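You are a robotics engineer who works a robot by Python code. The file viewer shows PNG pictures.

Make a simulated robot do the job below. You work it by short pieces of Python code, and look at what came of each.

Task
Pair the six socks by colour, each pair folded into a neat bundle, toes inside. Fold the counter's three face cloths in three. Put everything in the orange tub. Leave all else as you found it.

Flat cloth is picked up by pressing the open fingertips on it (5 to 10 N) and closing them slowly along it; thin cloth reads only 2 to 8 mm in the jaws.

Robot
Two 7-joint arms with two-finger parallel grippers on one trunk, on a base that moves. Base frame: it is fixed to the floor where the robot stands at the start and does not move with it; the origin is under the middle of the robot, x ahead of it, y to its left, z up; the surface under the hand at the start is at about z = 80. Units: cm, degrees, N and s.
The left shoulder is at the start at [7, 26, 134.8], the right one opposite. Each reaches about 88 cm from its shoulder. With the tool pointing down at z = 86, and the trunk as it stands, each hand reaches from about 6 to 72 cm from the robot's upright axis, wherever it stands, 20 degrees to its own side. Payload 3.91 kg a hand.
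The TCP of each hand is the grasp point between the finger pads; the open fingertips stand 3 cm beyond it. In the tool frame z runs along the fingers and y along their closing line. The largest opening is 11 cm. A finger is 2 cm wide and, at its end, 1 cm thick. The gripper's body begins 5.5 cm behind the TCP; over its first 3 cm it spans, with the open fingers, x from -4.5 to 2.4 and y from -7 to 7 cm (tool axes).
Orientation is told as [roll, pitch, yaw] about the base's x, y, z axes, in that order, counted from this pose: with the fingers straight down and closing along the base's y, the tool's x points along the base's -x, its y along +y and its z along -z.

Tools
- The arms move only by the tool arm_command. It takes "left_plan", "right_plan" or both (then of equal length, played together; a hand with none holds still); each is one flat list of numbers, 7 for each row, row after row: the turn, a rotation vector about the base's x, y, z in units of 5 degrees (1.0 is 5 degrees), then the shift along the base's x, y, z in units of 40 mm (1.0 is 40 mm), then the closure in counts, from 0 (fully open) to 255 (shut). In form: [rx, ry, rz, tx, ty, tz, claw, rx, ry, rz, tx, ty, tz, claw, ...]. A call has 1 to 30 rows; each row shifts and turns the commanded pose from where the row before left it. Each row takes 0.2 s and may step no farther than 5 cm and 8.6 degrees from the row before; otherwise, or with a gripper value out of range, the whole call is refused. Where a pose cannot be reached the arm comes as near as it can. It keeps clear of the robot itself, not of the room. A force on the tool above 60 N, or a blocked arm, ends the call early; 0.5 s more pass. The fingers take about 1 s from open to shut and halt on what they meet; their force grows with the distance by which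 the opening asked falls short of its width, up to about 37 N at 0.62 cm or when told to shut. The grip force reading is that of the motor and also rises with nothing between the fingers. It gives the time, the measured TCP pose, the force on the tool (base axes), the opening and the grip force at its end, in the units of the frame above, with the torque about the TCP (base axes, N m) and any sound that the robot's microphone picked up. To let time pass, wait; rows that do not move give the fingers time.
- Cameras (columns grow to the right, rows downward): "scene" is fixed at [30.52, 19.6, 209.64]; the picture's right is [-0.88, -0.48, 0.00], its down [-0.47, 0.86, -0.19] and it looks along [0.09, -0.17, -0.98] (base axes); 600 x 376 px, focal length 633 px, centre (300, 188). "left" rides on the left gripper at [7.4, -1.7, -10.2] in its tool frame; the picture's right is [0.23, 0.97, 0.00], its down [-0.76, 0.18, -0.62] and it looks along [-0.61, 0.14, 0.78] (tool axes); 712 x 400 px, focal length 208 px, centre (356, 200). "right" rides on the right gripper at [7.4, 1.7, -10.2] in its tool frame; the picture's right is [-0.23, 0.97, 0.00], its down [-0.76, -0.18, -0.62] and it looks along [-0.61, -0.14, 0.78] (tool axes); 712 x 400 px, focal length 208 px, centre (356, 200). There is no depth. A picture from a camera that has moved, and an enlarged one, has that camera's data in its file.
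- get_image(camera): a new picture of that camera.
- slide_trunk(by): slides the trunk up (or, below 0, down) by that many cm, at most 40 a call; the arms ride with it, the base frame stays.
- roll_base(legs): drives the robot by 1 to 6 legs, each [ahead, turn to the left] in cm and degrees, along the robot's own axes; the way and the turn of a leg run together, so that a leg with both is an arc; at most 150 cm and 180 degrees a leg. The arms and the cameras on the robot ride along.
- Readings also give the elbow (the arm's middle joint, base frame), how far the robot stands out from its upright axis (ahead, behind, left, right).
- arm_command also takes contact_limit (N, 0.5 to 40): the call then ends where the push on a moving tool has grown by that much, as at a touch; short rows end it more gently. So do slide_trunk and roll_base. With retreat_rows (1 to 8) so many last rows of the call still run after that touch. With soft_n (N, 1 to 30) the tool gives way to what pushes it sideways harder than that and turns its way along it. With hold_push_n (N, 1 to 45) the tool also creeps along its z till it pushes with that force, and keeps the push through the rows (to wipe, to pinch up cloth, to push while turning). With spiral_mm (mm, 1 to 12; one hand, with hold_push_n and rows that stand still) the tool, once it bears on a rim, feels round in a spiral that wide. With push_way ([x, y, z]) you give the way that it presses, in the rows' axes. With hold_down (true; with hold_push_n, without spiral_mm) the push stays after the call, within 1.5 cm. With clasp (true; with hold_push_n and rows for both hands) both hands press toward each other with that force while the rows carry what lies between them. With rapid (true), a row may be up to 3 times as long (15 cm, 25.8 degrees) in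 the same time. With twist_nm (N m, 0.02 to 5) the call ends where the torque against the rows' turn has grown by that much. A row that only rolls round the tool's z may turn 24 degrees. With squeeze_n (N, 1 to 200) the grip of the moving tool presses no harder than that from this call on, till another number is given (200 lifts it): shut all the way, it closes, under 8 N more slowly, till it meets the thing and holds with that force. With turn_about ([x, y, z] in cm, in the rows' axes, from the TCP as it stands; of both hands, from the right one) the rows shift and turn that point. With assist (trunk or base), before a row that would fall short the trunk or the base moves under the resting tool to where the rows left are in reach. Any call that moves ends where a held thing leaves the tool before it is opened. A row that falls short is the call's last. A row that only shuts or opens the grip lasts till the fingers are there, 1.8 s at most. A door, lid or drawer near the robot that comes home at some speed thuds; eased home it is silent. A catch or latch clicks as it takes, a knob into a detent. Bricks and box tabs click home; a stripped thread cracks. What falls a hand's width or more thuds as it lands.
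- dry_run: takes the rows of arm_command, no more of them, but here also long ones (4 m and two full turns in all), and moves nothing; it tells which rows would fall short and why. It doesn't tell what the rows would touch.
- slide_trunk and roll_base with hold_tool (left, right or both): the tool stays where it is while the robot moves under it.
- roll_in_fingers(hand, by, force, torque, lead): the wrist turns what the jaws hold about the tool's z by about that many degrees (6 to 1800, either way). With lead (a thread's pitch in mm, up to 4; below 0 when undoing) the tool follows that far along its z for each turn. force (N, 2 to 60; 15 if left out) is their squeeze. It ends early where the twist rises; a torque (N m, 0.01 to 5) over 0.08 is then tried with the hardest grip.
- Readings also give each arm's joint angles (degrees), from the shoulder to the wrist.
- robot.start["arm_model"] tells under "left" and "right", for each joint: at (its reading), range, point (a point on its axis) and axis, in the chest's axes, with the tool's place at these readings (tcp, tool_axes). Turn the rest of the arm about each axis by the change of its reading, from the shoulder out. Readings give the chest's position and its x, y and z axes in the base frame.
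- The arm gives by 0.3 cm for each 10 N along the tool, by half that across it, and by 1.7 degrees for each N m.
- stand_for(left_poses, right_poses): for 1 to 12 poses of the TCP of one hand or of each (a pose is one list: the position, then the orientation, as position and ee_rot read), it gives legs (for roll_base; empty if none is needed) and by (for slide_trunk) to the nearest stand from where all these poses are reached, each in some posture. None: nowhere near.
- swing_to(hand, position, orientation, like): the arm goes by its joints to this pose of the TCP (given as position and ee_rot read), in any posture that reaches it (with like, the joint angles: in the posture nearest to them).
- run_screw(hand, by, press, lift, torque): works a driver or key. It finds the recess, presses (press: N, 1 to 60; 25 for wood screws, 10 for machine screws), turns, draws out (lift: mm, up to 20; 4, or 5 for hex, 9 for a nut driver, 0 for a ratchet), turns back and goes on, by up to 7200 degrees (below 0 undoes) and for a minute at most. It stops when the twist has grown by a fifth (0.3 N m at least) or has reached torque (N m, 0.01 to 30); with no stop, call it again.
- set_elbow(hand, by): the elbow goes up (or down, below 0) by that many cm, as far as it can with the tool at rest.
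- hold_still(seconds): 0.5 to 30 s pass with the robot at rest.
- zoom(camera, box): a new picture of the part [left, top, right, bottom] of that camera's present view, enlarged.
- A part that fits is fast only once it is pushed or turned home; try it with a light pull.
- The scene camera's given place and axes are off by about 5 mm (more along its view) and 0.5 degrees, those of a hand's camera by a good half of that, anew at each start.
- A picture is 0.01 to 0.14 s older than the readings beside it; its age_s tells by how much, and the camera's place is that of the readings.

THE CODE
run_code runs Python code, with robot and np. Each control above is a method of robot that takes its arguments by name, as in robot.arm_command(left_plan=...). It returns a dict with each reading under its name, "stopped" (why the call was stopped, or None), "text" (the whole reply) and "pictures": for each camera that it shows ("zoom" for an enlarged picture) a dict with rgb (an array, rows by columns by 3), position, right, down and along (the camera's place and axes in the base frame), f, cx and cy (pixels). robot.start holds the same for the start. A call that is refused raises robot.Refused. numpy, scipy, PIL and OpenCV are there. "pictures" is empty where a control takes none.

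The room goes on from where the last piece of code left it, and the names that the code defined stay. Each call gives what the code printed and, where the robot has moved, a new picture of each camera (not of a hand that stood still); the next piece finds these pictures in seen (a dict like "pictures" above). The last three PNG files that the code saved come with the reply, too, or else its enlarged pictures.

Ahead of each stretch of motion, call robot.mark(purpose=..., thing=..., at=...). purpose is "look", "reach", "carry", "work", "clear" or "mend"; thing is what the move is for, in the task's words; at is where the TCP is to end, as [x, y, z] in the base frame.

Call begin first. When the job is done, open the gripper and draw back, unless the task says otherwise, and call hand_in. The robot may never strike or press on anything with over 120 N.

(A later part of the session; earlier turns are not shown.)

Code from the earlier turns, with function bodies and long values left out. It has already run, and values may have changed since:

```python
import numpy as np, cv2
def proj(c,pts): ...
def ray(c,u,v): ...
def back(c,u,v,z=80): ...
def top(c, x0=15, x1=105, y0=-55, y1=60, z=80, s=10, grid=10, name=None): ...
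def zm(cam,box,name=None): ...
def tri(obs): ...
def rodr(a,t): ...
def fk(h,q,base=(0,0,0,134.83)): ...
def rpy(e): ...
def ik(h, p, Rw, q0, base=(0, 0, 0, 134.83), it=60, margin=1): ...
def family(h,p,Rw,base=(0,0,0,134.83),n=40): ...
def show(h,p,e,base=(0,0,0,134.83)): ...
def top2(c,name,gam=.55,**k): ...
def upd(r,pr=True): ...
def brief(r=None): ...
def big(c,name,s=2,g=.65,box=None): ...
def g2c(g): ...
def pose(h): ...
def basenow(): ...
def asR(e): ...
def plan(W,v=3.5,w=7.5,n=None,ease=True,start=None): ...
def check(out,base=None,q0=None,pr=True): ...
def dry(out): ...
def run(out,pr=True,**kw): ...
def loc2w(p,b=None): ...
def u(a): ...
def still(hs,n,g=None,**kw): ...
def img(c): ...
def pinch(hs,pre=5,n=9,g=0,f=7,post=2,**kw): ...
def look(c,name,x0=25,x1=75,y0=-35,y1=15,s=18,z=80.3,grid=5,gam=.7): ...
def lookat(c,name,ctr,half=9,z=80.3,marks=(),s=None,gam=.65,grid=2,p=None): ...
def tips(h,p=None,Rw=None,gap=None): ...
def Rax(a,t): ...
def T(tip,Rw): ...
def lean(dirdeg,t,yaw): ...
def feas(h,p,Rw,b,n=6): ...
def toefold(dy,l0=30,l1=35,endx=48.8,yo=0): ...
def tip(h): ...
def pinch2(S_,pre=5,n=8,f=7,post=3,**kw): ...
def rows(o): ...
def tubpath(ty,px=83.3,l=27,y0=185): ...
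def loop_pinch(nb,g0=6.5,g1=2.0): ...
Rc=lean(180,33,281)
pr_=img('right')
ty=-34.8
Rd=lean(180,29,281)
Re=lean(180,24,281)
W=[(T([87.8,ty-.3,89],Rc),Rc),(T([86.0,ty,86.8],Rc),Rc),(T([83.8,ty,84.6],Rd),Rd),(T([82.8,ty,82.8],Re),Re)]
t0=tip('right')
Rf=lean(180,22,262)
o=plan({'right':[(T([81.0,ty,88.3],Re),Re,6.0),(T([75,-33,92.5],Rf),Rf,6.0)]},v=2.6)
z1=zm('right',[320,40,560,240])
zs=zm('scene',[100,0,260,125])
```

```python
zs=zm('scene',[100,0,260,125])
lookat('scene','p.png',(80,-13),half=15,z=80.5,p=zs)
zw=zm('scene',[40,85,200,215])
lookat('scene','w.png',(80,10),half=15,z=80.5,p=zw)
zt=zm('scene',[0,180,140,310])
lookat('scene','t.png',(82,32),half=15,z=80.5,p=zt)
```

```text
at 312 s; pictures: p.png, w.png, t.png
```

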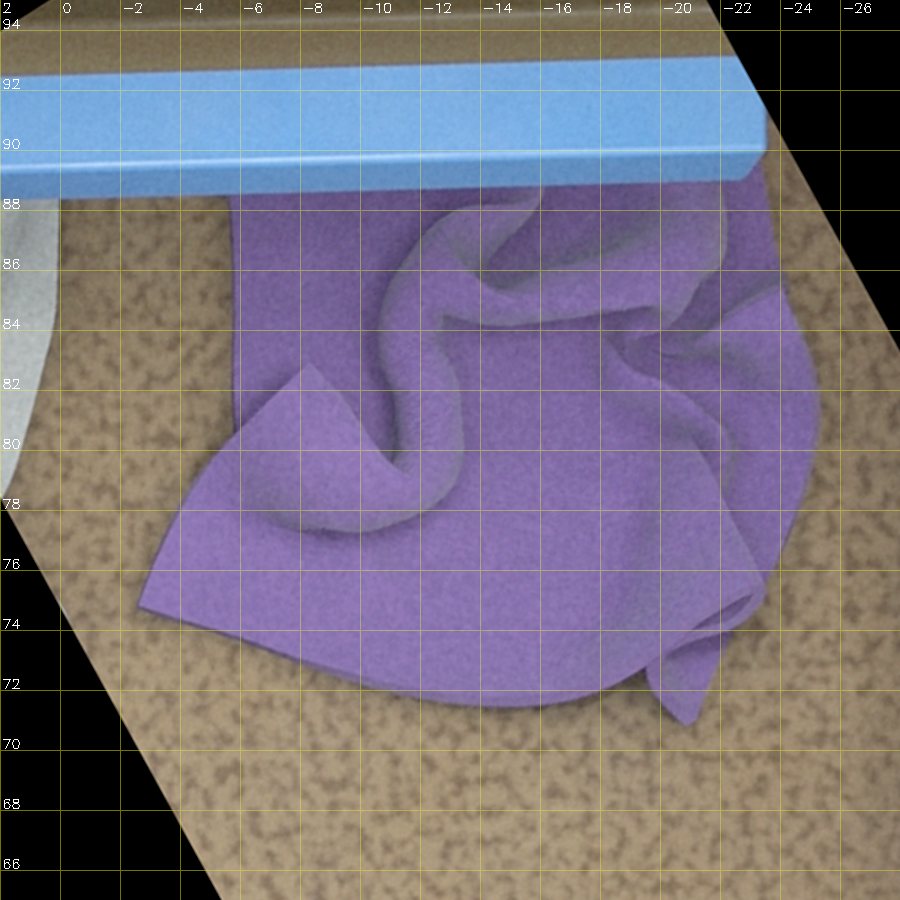

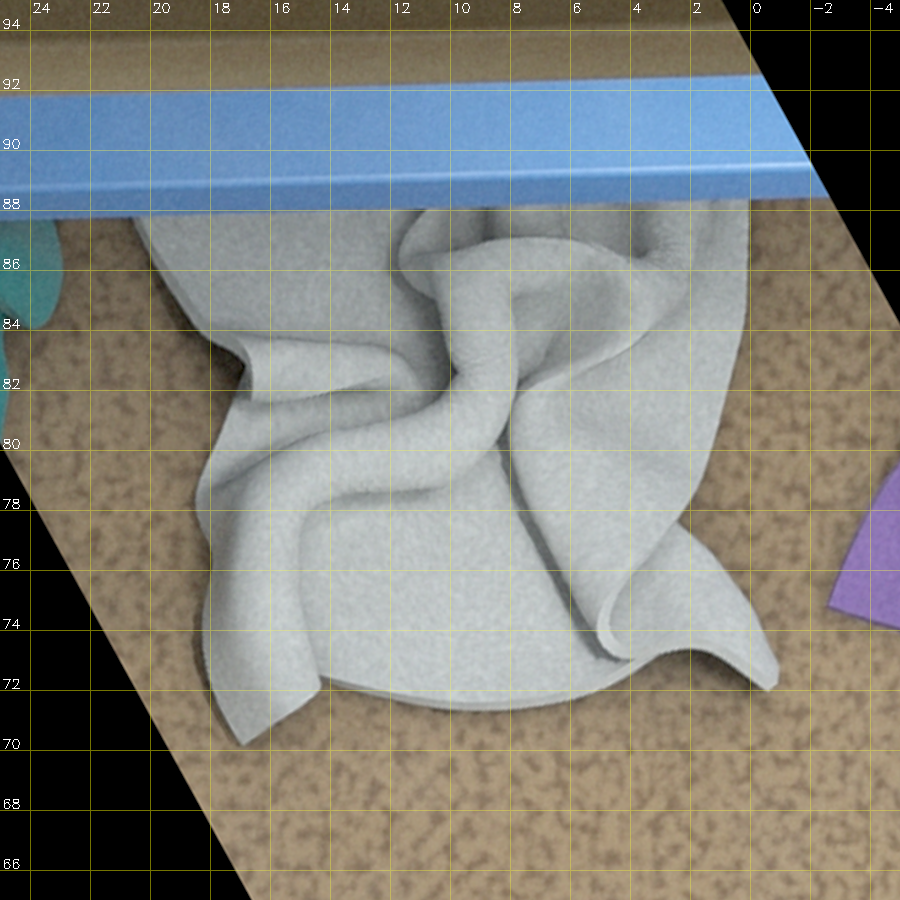

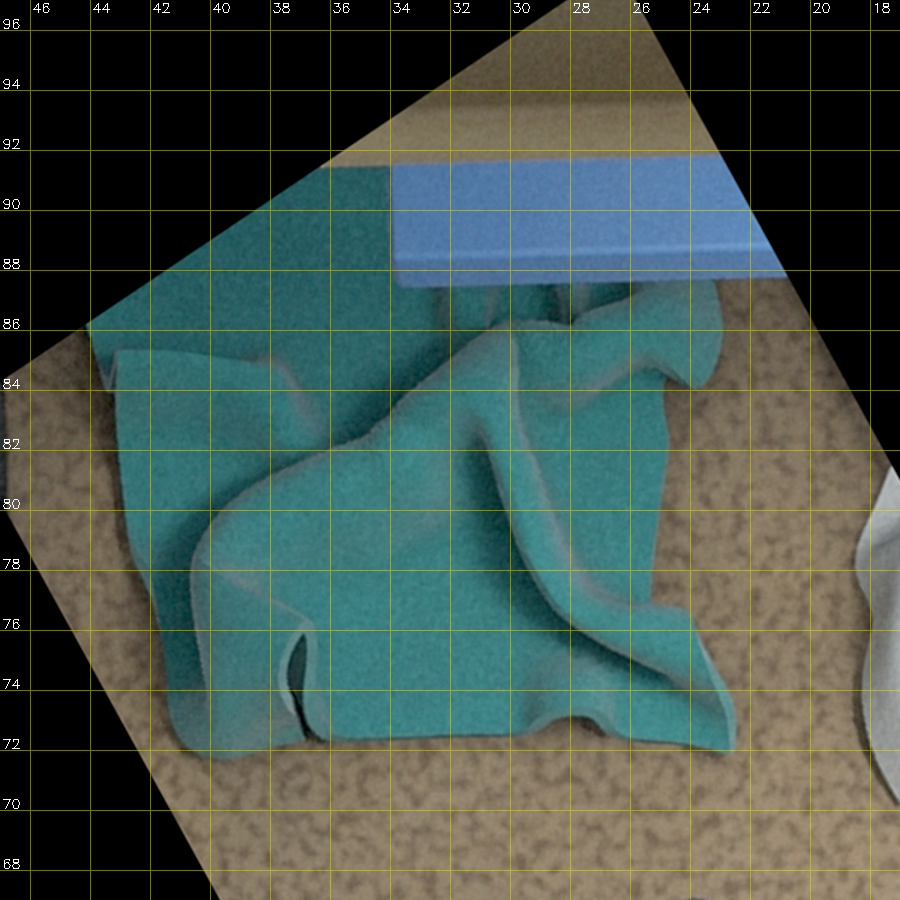

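```python
def lean2(d1,t1,d2,t2,yaw):
    v=t1*u(d1)+t2*u(d2)
    return lean(np.degrees(np.arctan2(v[1],v[0])),np.linalg.norm(v),yaw)
B=(10,-20.4,0,126.5)
Rl=lean2(213,19,123,5,-57-90)
tests=[('left',T([75.2,-3.6,80.5],Rl),Rl),
('left',T([60,5,90],lean(180,10,-100)),lean(180,10,-100)),
('left',T([60,4,111],lean(160,20,-90)),lean(160,20,-90)),
('right',T([60,-22,111],lean(200,20,90)),lean(200,20,90)),
('left',T([34,4,81],lean(120,15,-90)),lean(120,15,-90)),
('right',T([34,-22,81],lean(240,15,90)),lean(240,15,90)),
('left',T([66,4,81],lean(0,5,-90)),lean(0,5,-90)),
('right',T([66,-22,81],lean(0,5,90)),lean(0,5,90)),
('right',T([66,-15,81],lean(180,5,90)),lean(180,5,90))]
for h,p,Rw in tests:
    e,q,pts=feas(h,p,Rw,B)
    print(h,p.round(0),round(e,2),q.round(0),'elb',pts[3].round(0),'j5',pts[4].round(1))
```

```text
left [74. -4. 83.] 0.01 [  92.    2. -144.   72.  -40.   -3.   20.] elb [ 55.   5. 125.] j5 [ 66.1  -6.6 108.7]
left [59.  5. 93.] 0.02 [  99.   35. -122.  114.  -61.  -13.   66.] elb [ 49.  25. 130.] j5 [ 56.6   5.4 119.4]
left [ 59.   4. 114.] 0.0 [ 120.   44. -104.  127.  -74.    3.   84.] elb [ 43.  30. 140.] j5 [ 50.    7.4 138.8]
right [ 59. -22. 114.] 0.0 [116.   8. -98. 112. -75.   2. 105.] elb [ 51. -49. 143.] j5 [ 50.1 -25.6 138.8]
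left [34.  5. 84.] 1.17 [  78.   48. -144.  141.  -21.  -50.   56.] elb [ 43.  33. 119.] j5 [ 36.5  13.9 105.8]
right [ 34. -23.  84.] 0.0 [  75.  -10. -124.  132.  -74.  -47.  141.] elb [ 52. -37. 115.] j5 [ 33.9 -23.9 108.8]
left [66.  4. 84.] 0.0 [  89.   20. -128.   76.  -55.   12.   58.] elb [ 53.  16. 124.] j5 [ 67.2   3.1 110.6]
right [ 66. -22.  84.] 0.01 [  85.  -10. -127.   55.  -59.   20.   70.] elb [ 54. -37. 122.] j5 [ 66.  -21.1 110.4]
right [ 66. -15.  84.] 0.0 [  85.  -17. -125.   55.  -58.    9.   78.] elb [ 52. -33. 121.] j5 [ 62.2 -14.7 110.4]
at 312 s; pictures: none, as the robot has not moved
```

```python
Rl=lean2(213,19,123,5,-147)
cL=np.array([75.15,-3.45,80.5])
robot.mark(purpose='reach',thing='purple face cloth',at=[float(x) for x in T(cL,Rl)])
r=upd(robot.roll_base(legs=[[4.6,-11.6]]))
print(tip('left'),tip('right'))
Rr=lean(180,8,95)
Rlm=lean2(200,19,123,2,-80);Rrm=lean(180,15,175)
W={'left':[(T([70,4,91],Rlm),Rlm,5.5),(T(cL+[-1.2,-0.8,5],Rl),Rl,4.2)],
   'right':[(T([68,-35,93],Rrm),Rrm,5),(T([60,-27,92],Rr),Rr,4)]}
o=plan(W,w=8)
check(o);dry(o)
```

```text
t 313.8 stopped: None base [8.59, -20.36, 0.5] chest [8.48, -20.22, 126.55]
  left [68.06, 11.46, 94.98] [4.9, -14.4, -22.1] F [0.0, 0.7, 0.0] gap 7.92 0.1 elb [46.1, 28.0, 128.2] q [95.2, 39.9, -111.8, 93.8, -61.6, -8.9, 121.3]
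  right [74.67, -46.16, 95.41] [21.9, 2.8, -109.2] F [-0.2, 0.9, -0.1] gap 6.12 0.1 elb [50.8, -60.7, 128.6] q [95.5, 26.9, -114.8, 82.4, -60.3, -12.8, -104.4]
[68.84513633 11.41776    92.08487017] [ 75.77143978 -46.39957932  92.62981437]
left rows 22 maxerr 0.02 elbow max [ 53.  28. 130.] min [ 46.   7. 128.] wrist max [ 65.  13. 121.] end q [  95.    5. -134.   75.  -49.   -4.   16.]
right rows 22 maxerr 0.01 elbow max [ 53. -50. 129.] min [ 51. -61. 124.] wrist max [ 66. -27. 122.] end q [ 87.  11. -97.  98. -83. -12.  82.]
dry: every row is in reach
at 314 s; pictures: scene, right, left
```

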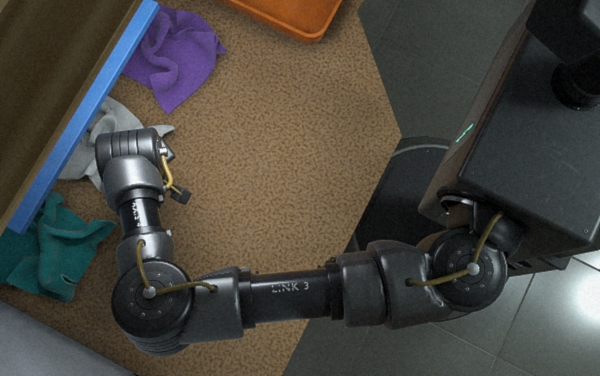

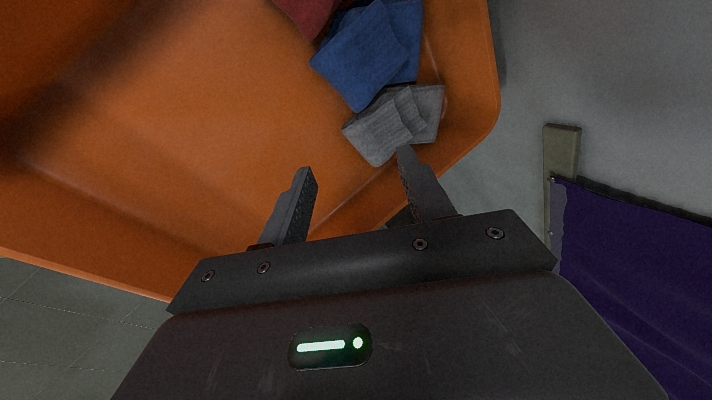

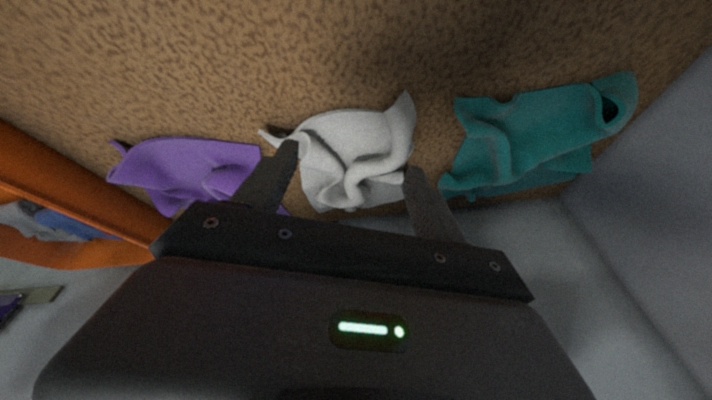

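```python
zl_w=zm('left',[245,75,435,225]);big(zl_w,'zw.png',1.6,g=.6)
zl_t=zm('left',[430,55,650,215]);big(zl_t,'zt.png',1.6,g=.5)
r=run(o)
pl=img('left')
lookat('left','l2.png',(76,-5),half=8,z=80.6,marks=tips('left',T(cL,Rl),Rl,4.2),p=pl)
```

```text
t 318.9 stopped: None base [8.59, -20.36, 0.5] chest [8.56, -20.32, 126.57]
  left [73.06, -4.65, 88.27] [5.0, 19.1, -146.3] F [0.3, 0.5, 0.1] gap 4.11 0.0 elb [53.2, 9.1, 125.4] q [90.8, 8.6, -123.4, 73.2, -56.5, -9.7, 9.8]
  right [59.61, -27.05, 94.87] [-7.9, 0.6, 94.8] F [-0.1, 0.6, 0.1] gap 4.11 0.0 elb [53.5, -49.1, 128.8] q [94.9, 9.0, -109.0, 99.4, -71.2, -6.1, 85.4]
  * left joints allow a turn about the tool's z of : [190.0, -190.0]
  * right joints allow a turn about the tool's z of : [90.0, -270.0]
at 319 s; pictures: scene, right, left, zw.png, zt.png, l2.png
```

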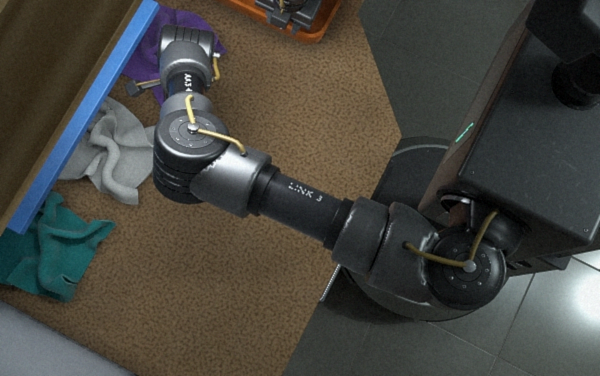

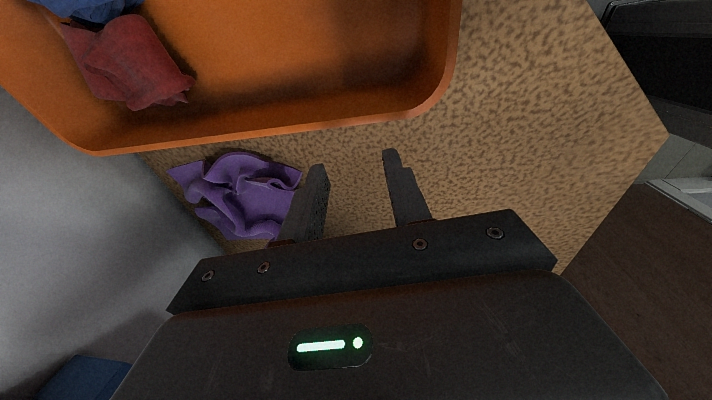

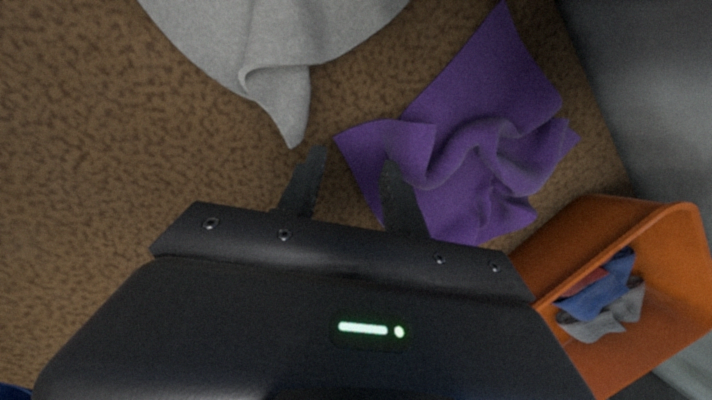

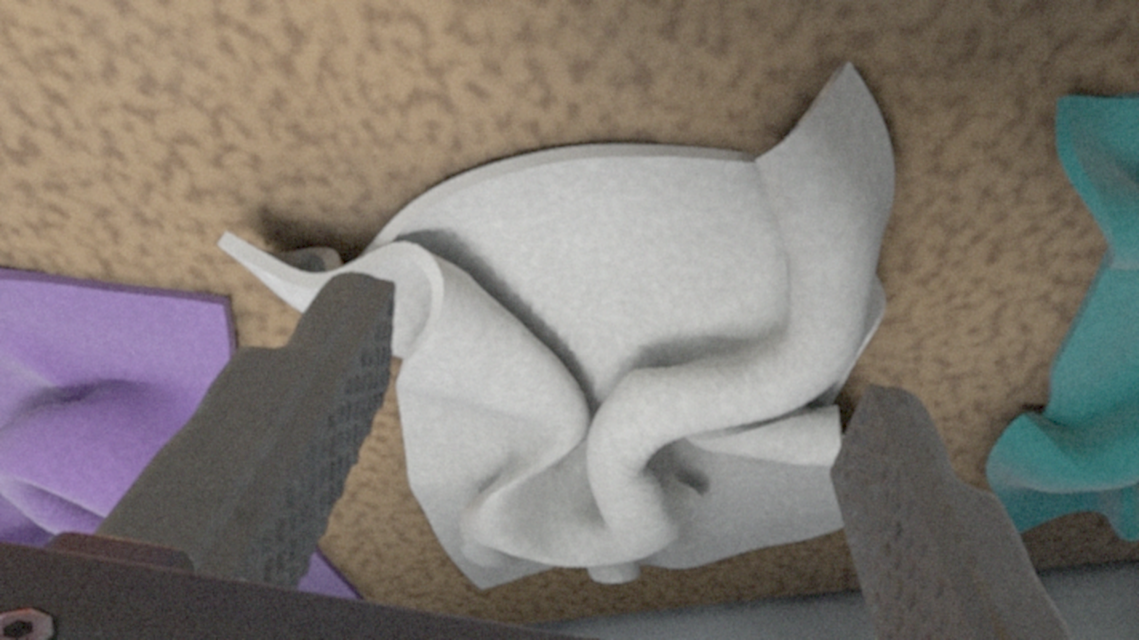

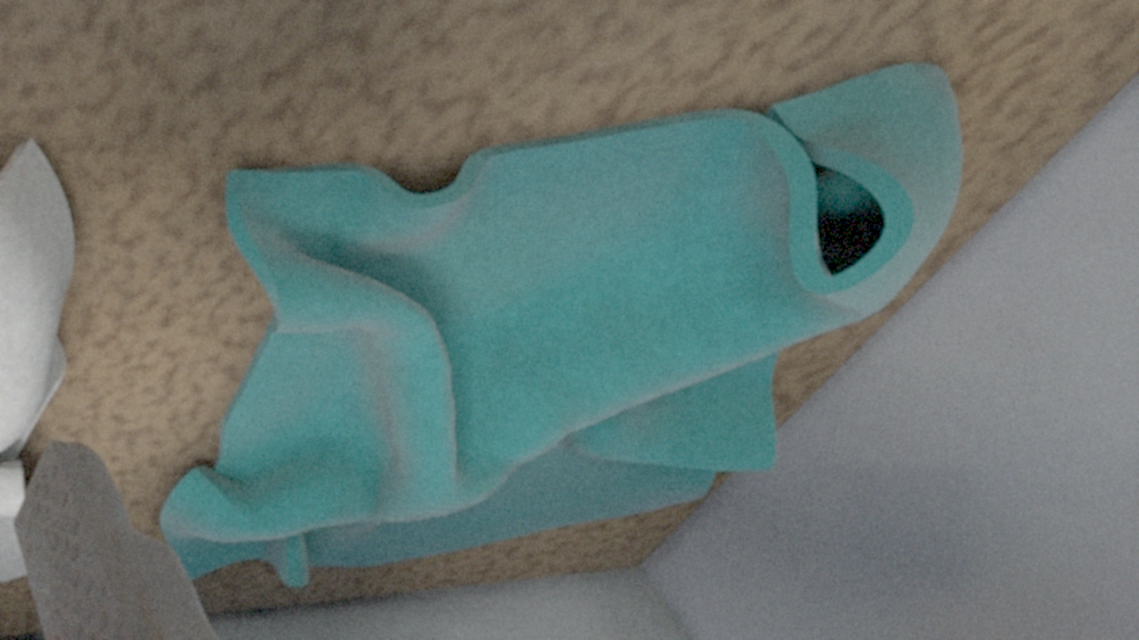

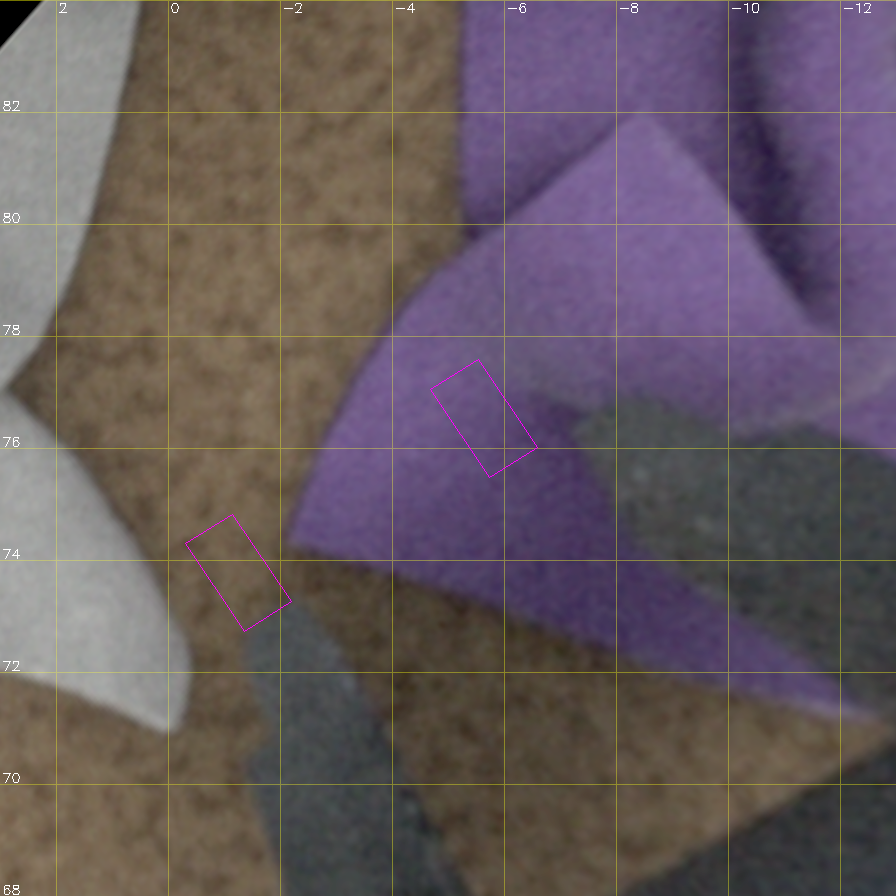

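```python
Rl=lean2(213,15,123,5,-147)
cL=np.array([75.45,-3.3,81.1])
o=plan({'left':[(T(cL,Rl),Rl,4.2)]},v=2)
check(o)
r=run(o,pr=False)
r=pinch2({'left':1.5*u(-57)},pre=4,n=7,f=7,post=3,push_way=[0,0,-1])
print(tip('left'))
z1=zm('left',[270,80,470,240]);big(z1,'z1.png',1.5,g=.6)
z2=zm('right',[150,130,330,260]);big(z2,'z2.png',1.5,g=.6)
```

```text
left rows 4 maxerr 0.02 elbow max [ 53.   9. 125.] min [ 53.   8. 122.] wrist max [ 68.  -5. 114.] end q [  85.    7. -125.   61.  -51.   -3.    2.]
t 323.1 stopped: None base [8.59, -20.36, 0.5] chest [8.42, -20.29, 126.57]
  left [75.39, -4.69, 83.36] [5.6, 15.1, -145.9] F [-2.0, 2.7, 7.5] gap 0.36 37.3 elb [52.9, 6.6, 120.8] q [83.9, 4.9, -124.6, 56.1, -51.4, -1.8, 0.7]
  right [59.56, -27.04, 94.97] [-8.0, 0.6, 94.9] F [-0.3, 0.8, -0.1] gap 4.11 0.1 elb [53.5, -49.1, 128.8] q [95.0, 9.0, -109.0, 99.4, -71.2, -6.1, 85.3]
  * left_mean force : [-2.07, 2.2, 7.45]
  * right_mean force : [-0.22, 0.84, -0.13]
  * left joints allow a turn about the tool's z of : [180.0, -360.0]
[76.19817815 -4.49635773 80.47740555]
at 323 s; pictures: scene, left, z1.png, z2.png
```

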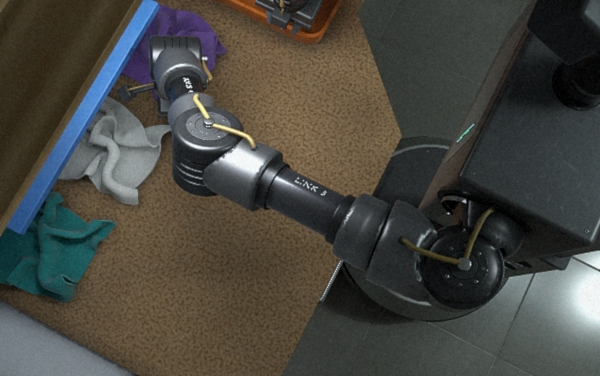

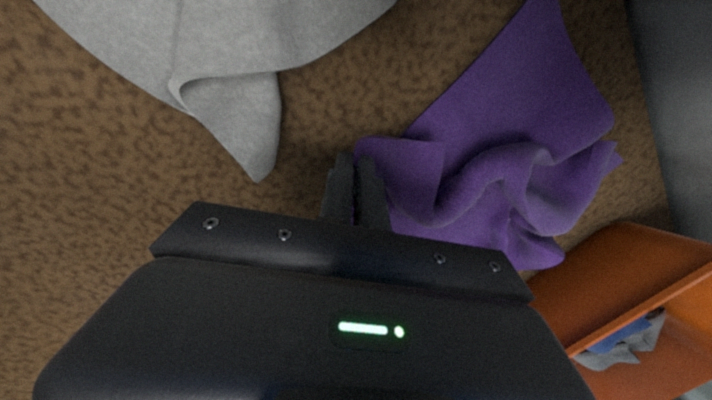

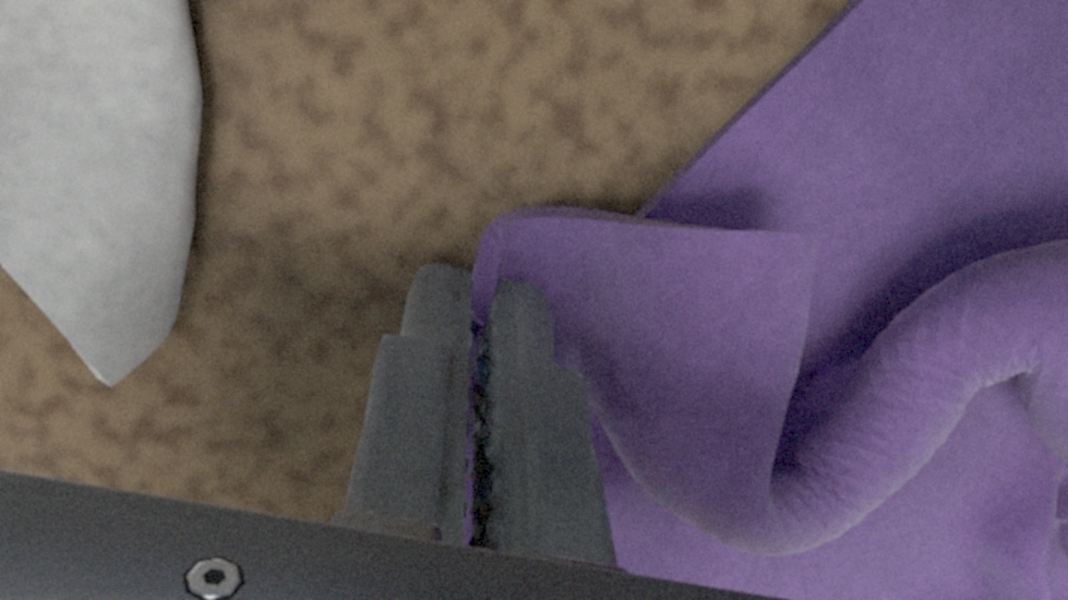

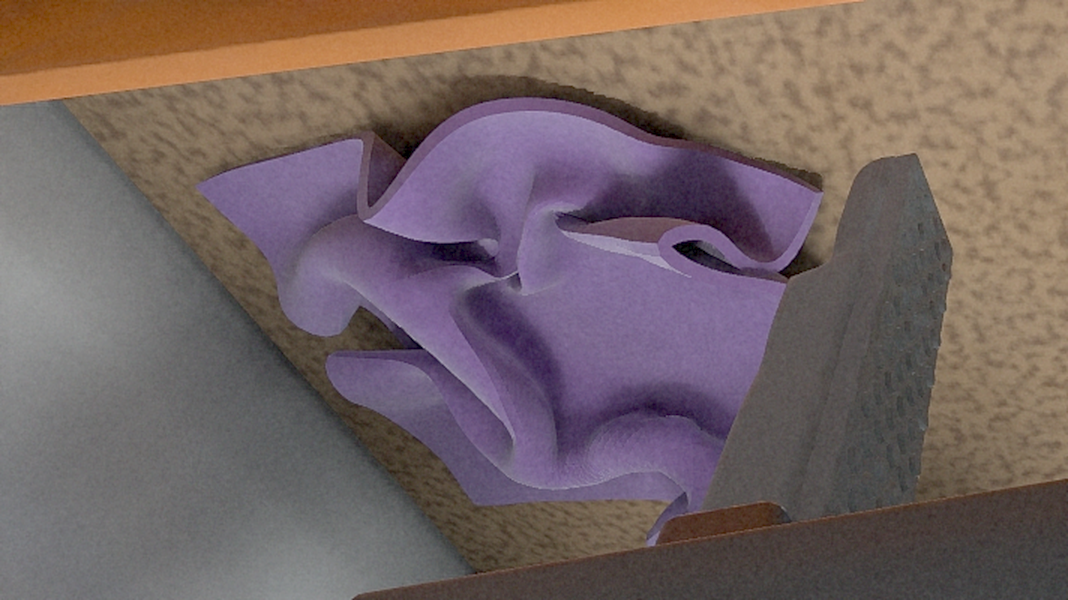

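```python
robot.mark(purpose='work',thing='purple face cloth',at=[55,4,95])
Ra=lean(195,14,-138);Rb_=lean(160,12,-118);Rc=lean(120,14,-105)
o=plan({'left':[(T([72.5,-4.5,84.5],Ra),Ra),(T([64,-2,89.5],Rb_),Rb_),(T([55,4.5,92],Rc),Rc)]},v=2.6)
check(o);dry(o)
r=run(o)
zs=zm('scene',[130,10,330,200]);big(zs,'s2.png',1.6)
pr_=img('right');big(pr_,'r.png',2)
```

```text
left rows 12 maxerr 0.0 elbow max [ 53.  32. 127.] min [ 43.   7. 121.] wrist max [ 68.  11. 121.] end q [  92.   47. -107.  120.  -62.   -9.   54.]
dry: every row is in reach
t 326.0 stopped: None base [8.59, -20.36, 0.5] chest [8.57, -20.3, 126.48]
  left [54.73, 5.03, 94.59] [9.7, -10.1, -106.2] F [-0.1, 0.1, -0.1] gap 0.33 37.2 elb [43.2, 31.6, 126.7] q [92.5, 47.0, -107.7, 119.7, -61.3, -8.4, 54.0]
  right [59.66, -27.07, 94.9] [-7.9, 0.6, 94.9] F [0.0, 0.5, -0.1] gap 4.11 0.0 elb [53.5, -49.1, 128.8] q [95.0, 9.0, -108.9, 99.4, -71.3, -6.0, 85.3]
  * left joints allow a turn about the tool's z of : [230.0, -120.0]
at 326 s; pictures: scene, left, s2.png, r.png
```

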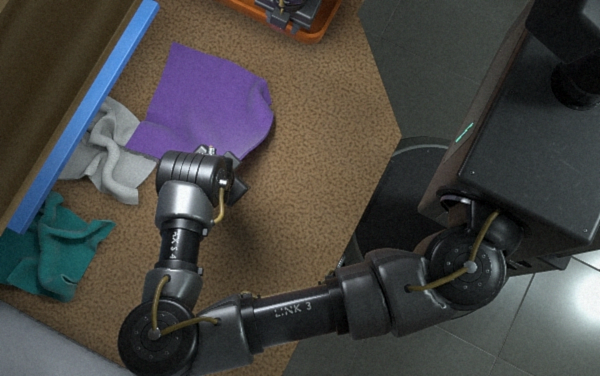

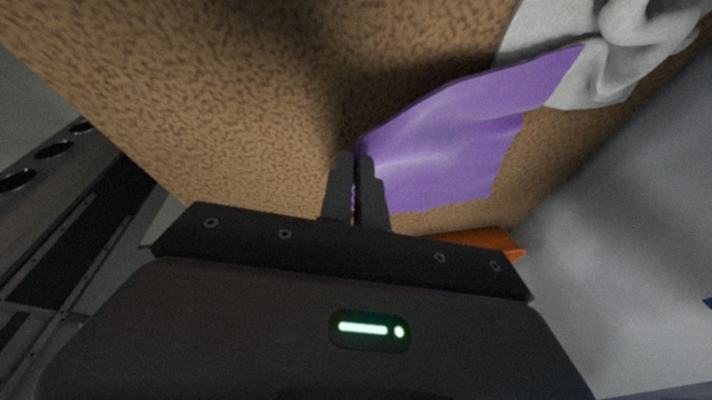

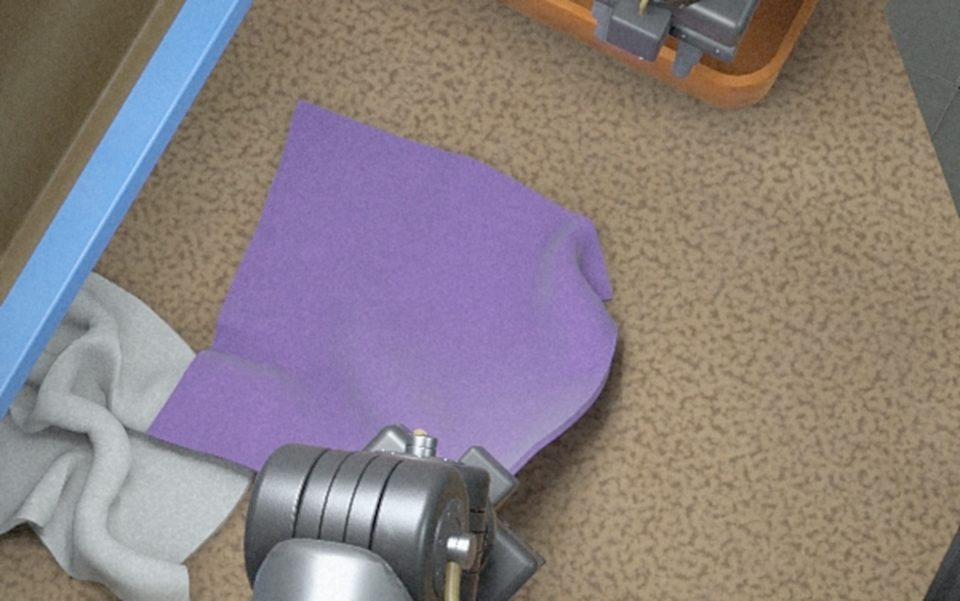

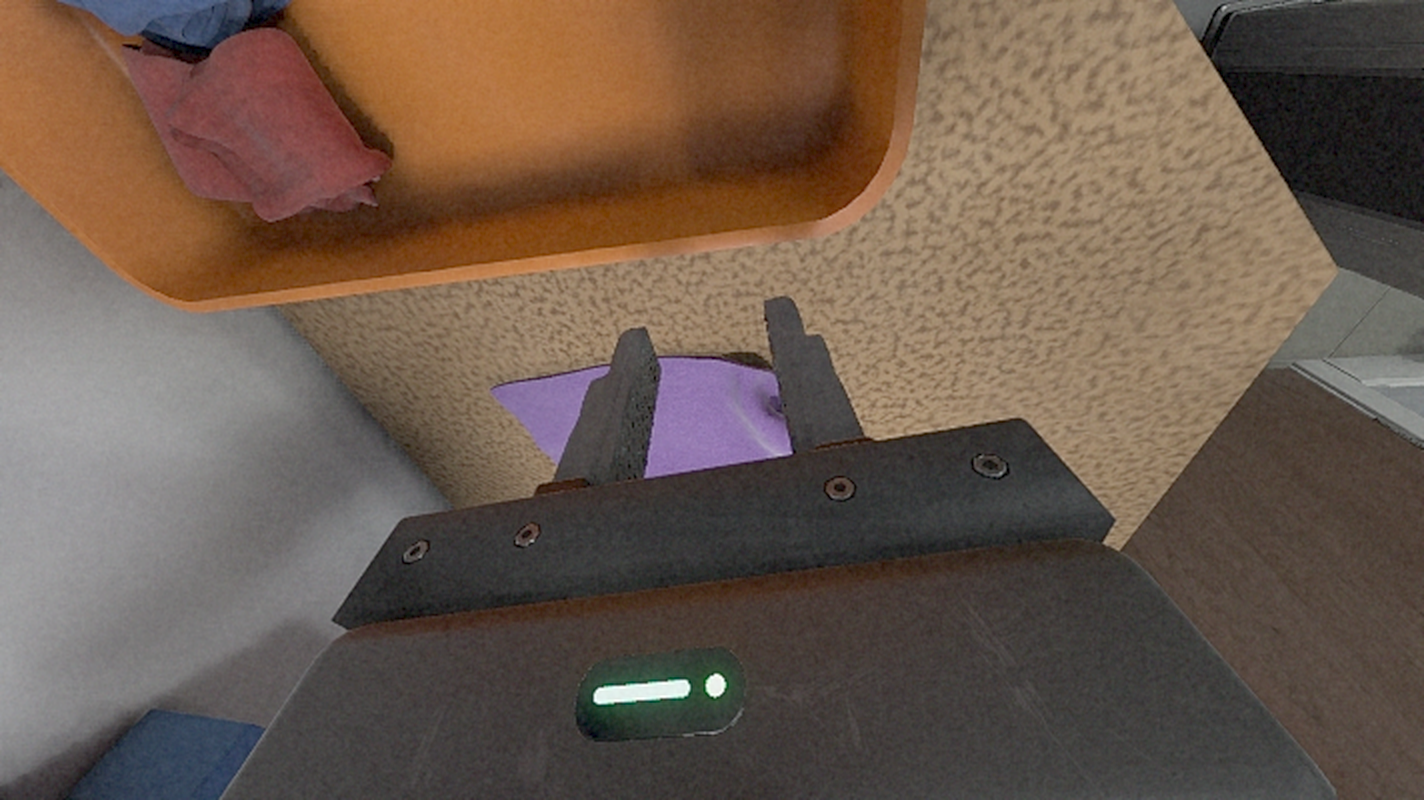

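```python
lookat('scene','p.png',(68,-4),half=19,z=80.5,p=zs,s=24)
z2=zm('scene',[225,65,295,135]);big(z2,'s2.png',1.6,g=.55)
z1=zm('right',[330,150,430,240]);big(z1,'z1.png',1.5,g=.6)
```

```text
at 326 s; pictures: p.png, s2.png, z1.png
```

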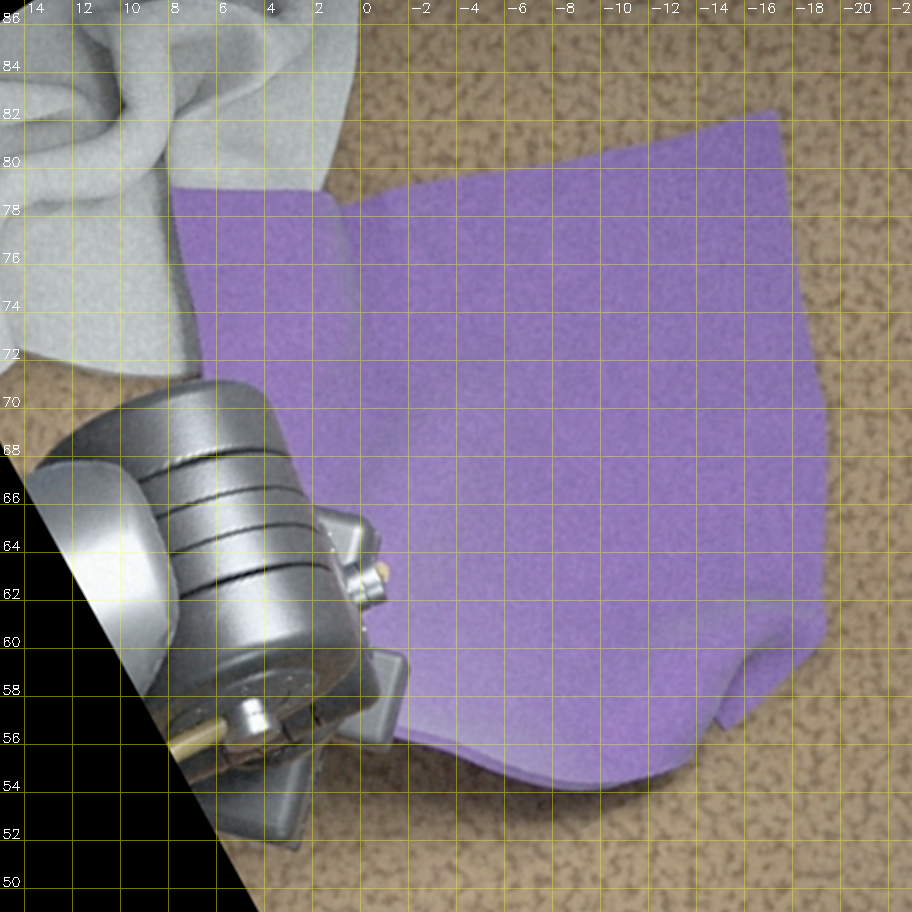

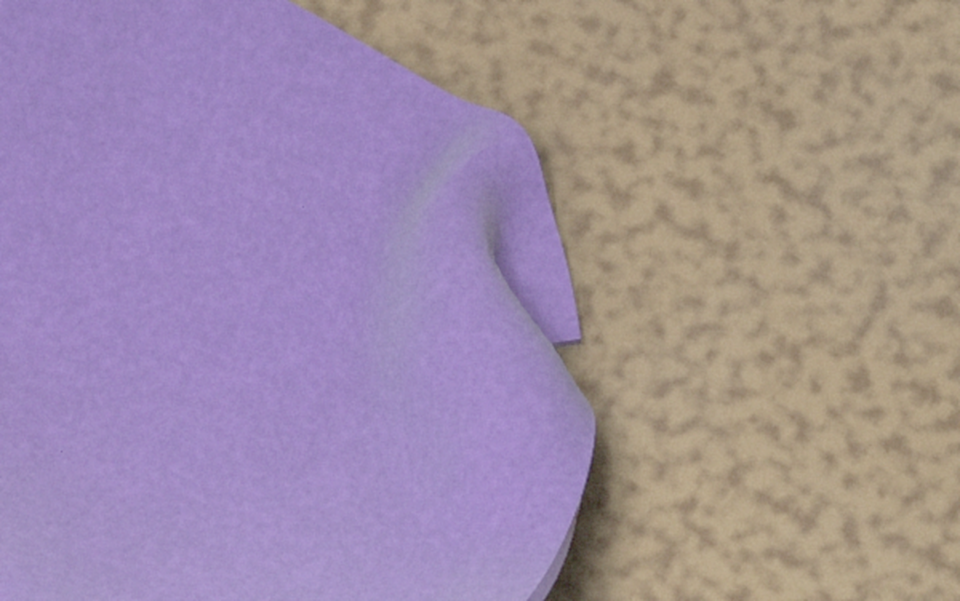

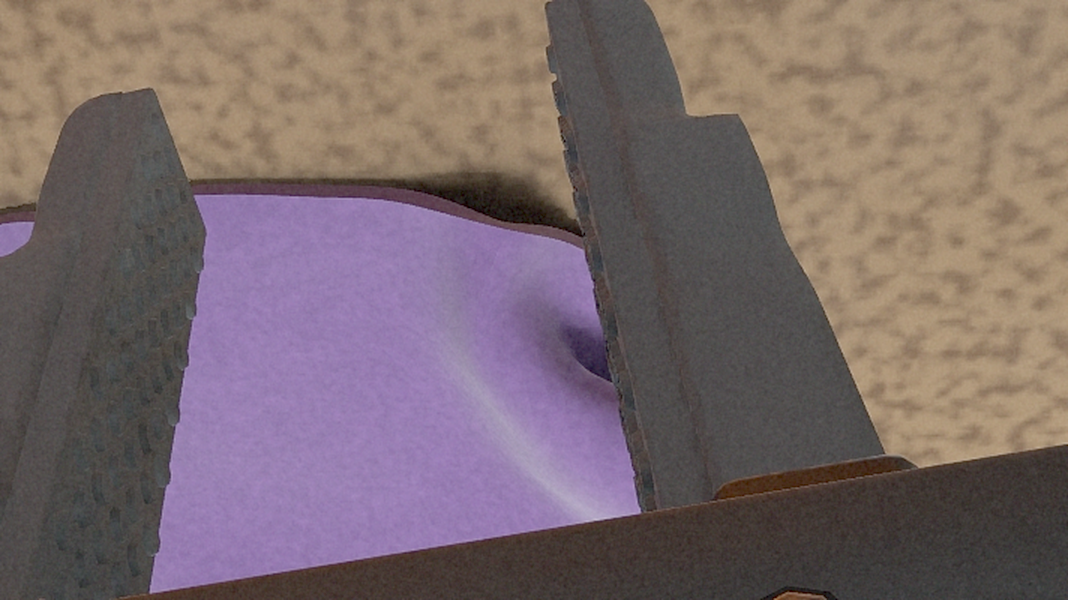

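```python
Rc=lean(100,16,-100);Rr=lean(215,7,110)
robot.mark(purpose='work',thing='purple face cloth',at=[53.5,12.3,95])
o=plan({'left':[(T([53.5,11.5,92],Rc),Rc)],'right':[(T([53.5,-18.5,89],Rr),Rr,4.0)]},v=2.0)
check(o);dry(o)
r=run(o)
zs=zm('scene',[130,30,330,220]);big(zs,'s2.png',1.6)
pr_=img('right');big(pr_,'r.png',2)
lookat('right','r2.png',(57,-12),half=9,z=80.5,p=pr_)
```

```text
left rows 7 maxerr 0.01 elbow max [ 43.  37. 127.] min [ 37.  32. 127.] wrist max [ 53.  19. 121.] end q [  93.   59. -108.  116.  -61.    1.   46.]
right rows 7 maxerr 0.01 elbow max [ 54. -42. 129.] min [ 54. -49. 126.] wrist max [ 57. -20. 121.] end q [  91.   -1. -109.  101.  -69.   -9.   82.]
dry: every row is in reach
t 328.1 stopped: None base [8.59, -20.36, 0.5] chest [8.56, -20.32, 126.48]
  left [53.38, 12.32, 94.91] [5.8, -15.0, -100.7] F [-0.1, 0.1, -0.3] gap 0.33 37.4 elb [37.2, 36.8, 126.5] q [92.4, 59.1, -106.9, 116.5, -61.3, 0.9, 45.6]
  right [53.18, -18.67, 91.99] [-6.8, -1.7, 110.0] F [0.0, 0.7, -0.1] gap 4.11 0.1 elb [53.4, -42.4, 125.9] q [90.5, -1.1, -108.0, 100.8, -69.5, -9.3, 81.5]
  * left joints allow a turn about the tool's z of : [220.0, -120.0]
  * right joints allow a turn about the tool's z of : [90.0, -270.0]
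at 328 s; pictures: scene, right, left, s2.png, r.png, r2.png
```

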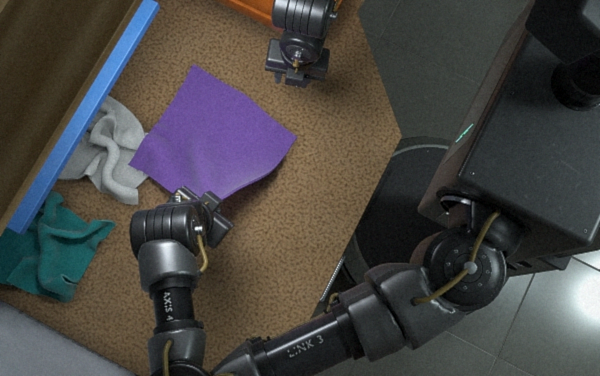

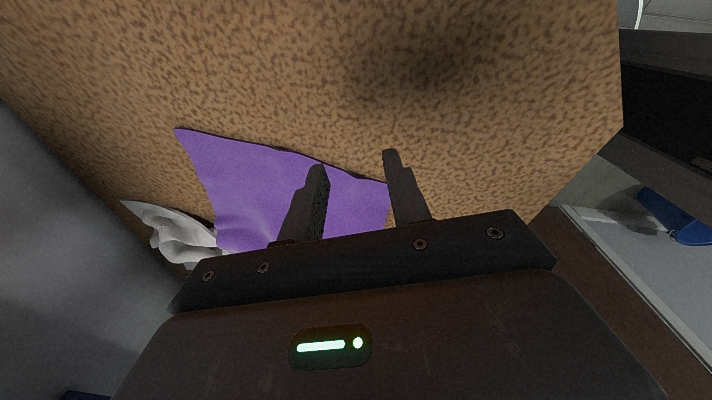

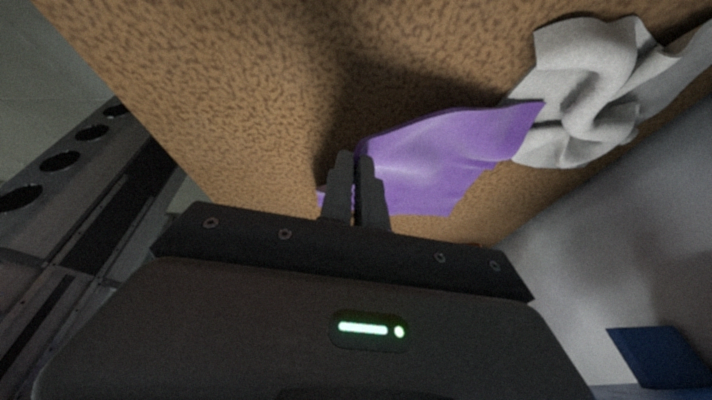

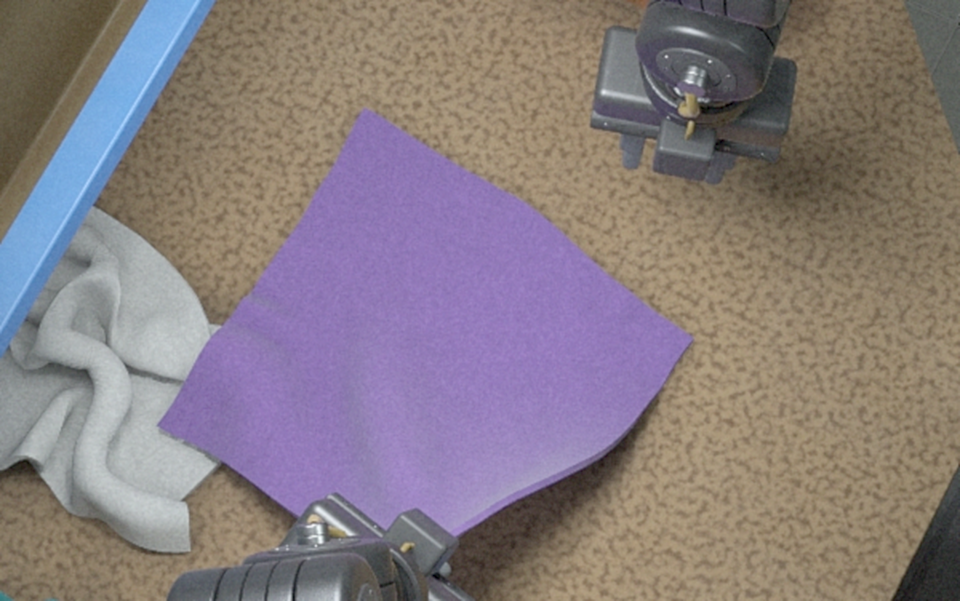

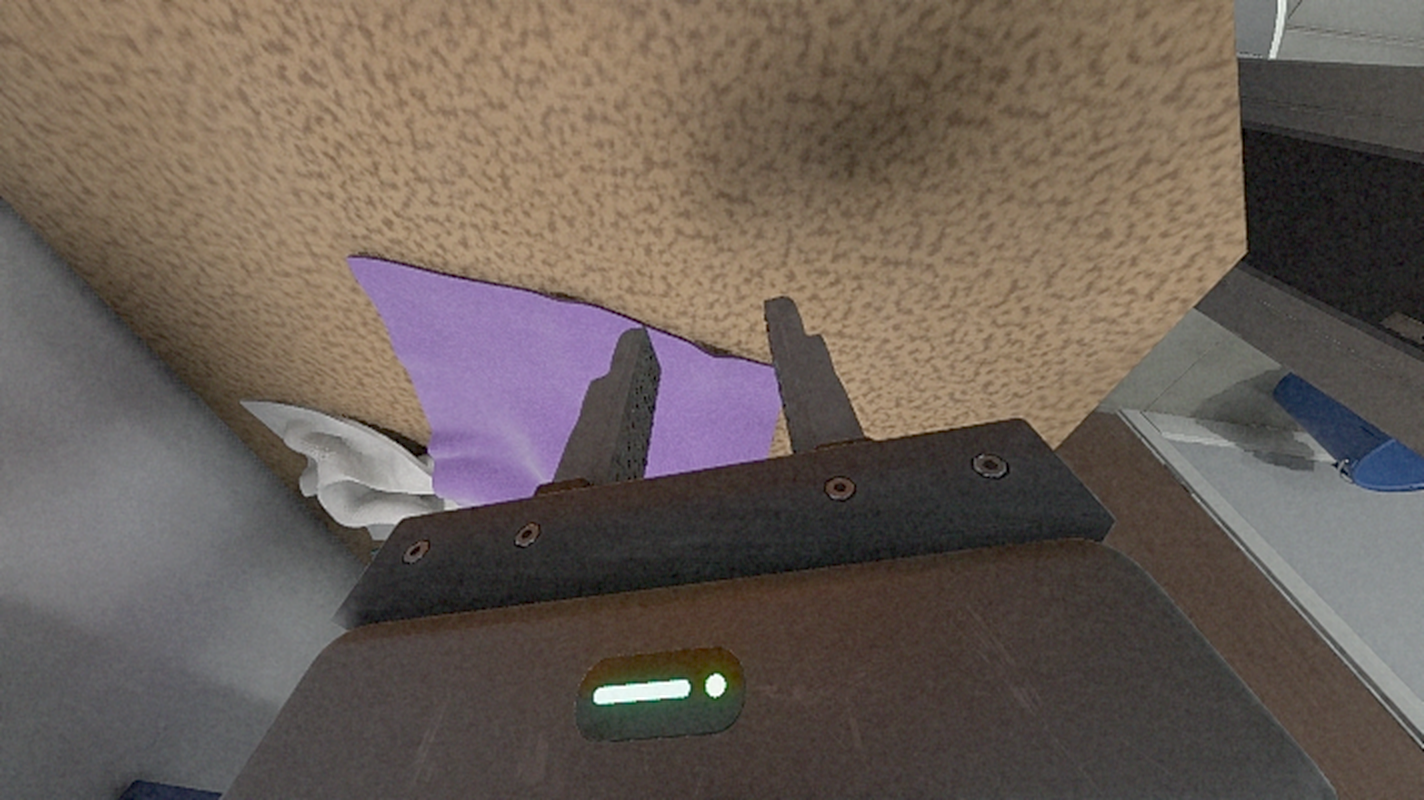

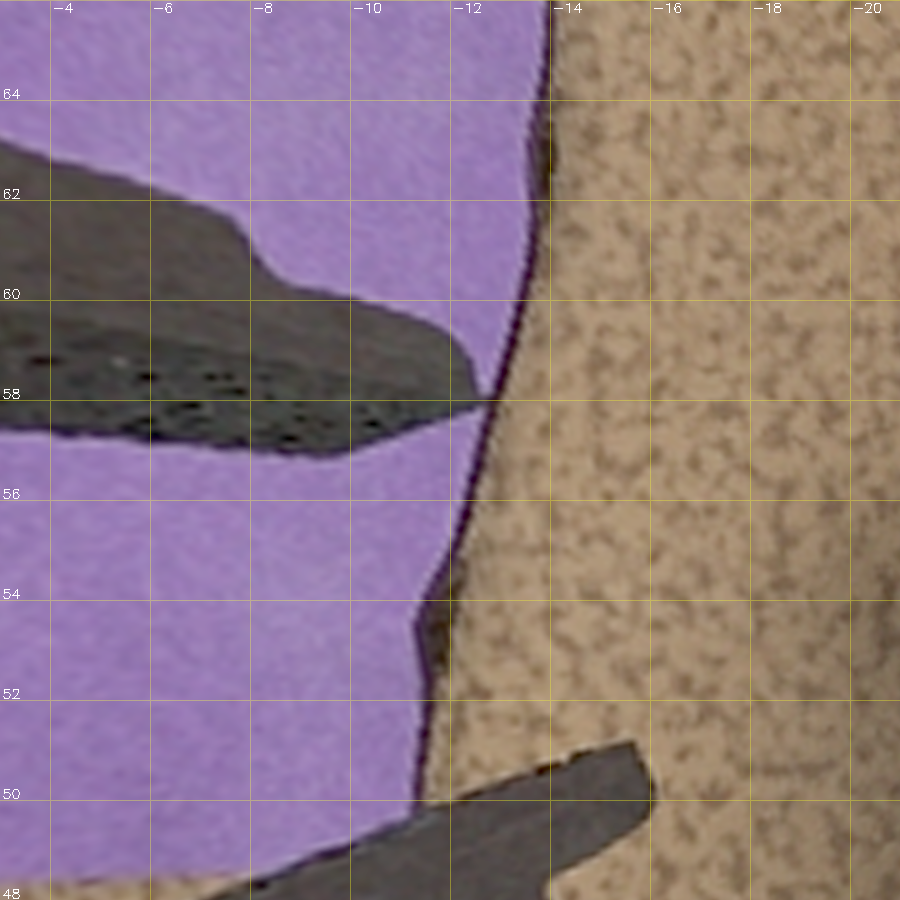

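```python
Rr=lean2(202,5,-68,4,112)
cR=np.array([49.6,-10.1,80.9])
robot.mark(purpose='reach',thing='purple face cloth',at=[float(x) for x in T(cR,Rr)])
o=plan({'right':[(T(cR+[0,-0.5,3.2],Rr),Rr,3.8)]},v=2.6)
check(o);dry(o)
r=run(o)
z1=zm('right',[280,70,460,220])
lookat('right','r2.png',(51,-9),half=6,z=80.5,marks=tips('right',T(cR,Rr),Rr,3.8),p=z1)
```

```text
right rows 6 maxerr 0.01 elbow max [ 54. -35. 126.] min [ 52. -42. 121.] wrist max [ 52. -13. 119.] end q [  84.  -12. -110.   89.  -66.  -10.   80.]
dry: every row is in reach
t 329.9 stopped: None base [8.59, -20.36, 0.5] chest [8.54, -20.26, 126.61]
  left [53.39, 12.36, 94.89] [5.9, -15.0, -100.7] F [0.0, -0.2, -0.2] gap 0.33 36.8 elb [37.2, 36.8, 126.6] q [92.2, 59.0, -107.0, 116.3, -61.1, 0.7, 45.5]
  right [49.36, -10.9, 87.07] [-5.2, -3.8, 112.3] F [-0.5, 0.6, -0.1] gap 3.81 0.1 elb [51.6, -35.1, 121.5] q [83.7, -12.4, -110.5, 89.5, -66.1, -10.4, 79.5]
  * right joints allow a turn about the tool's z of : [100.0, -260.0]
at 330 s; pictures: scene, right, r2.png
```

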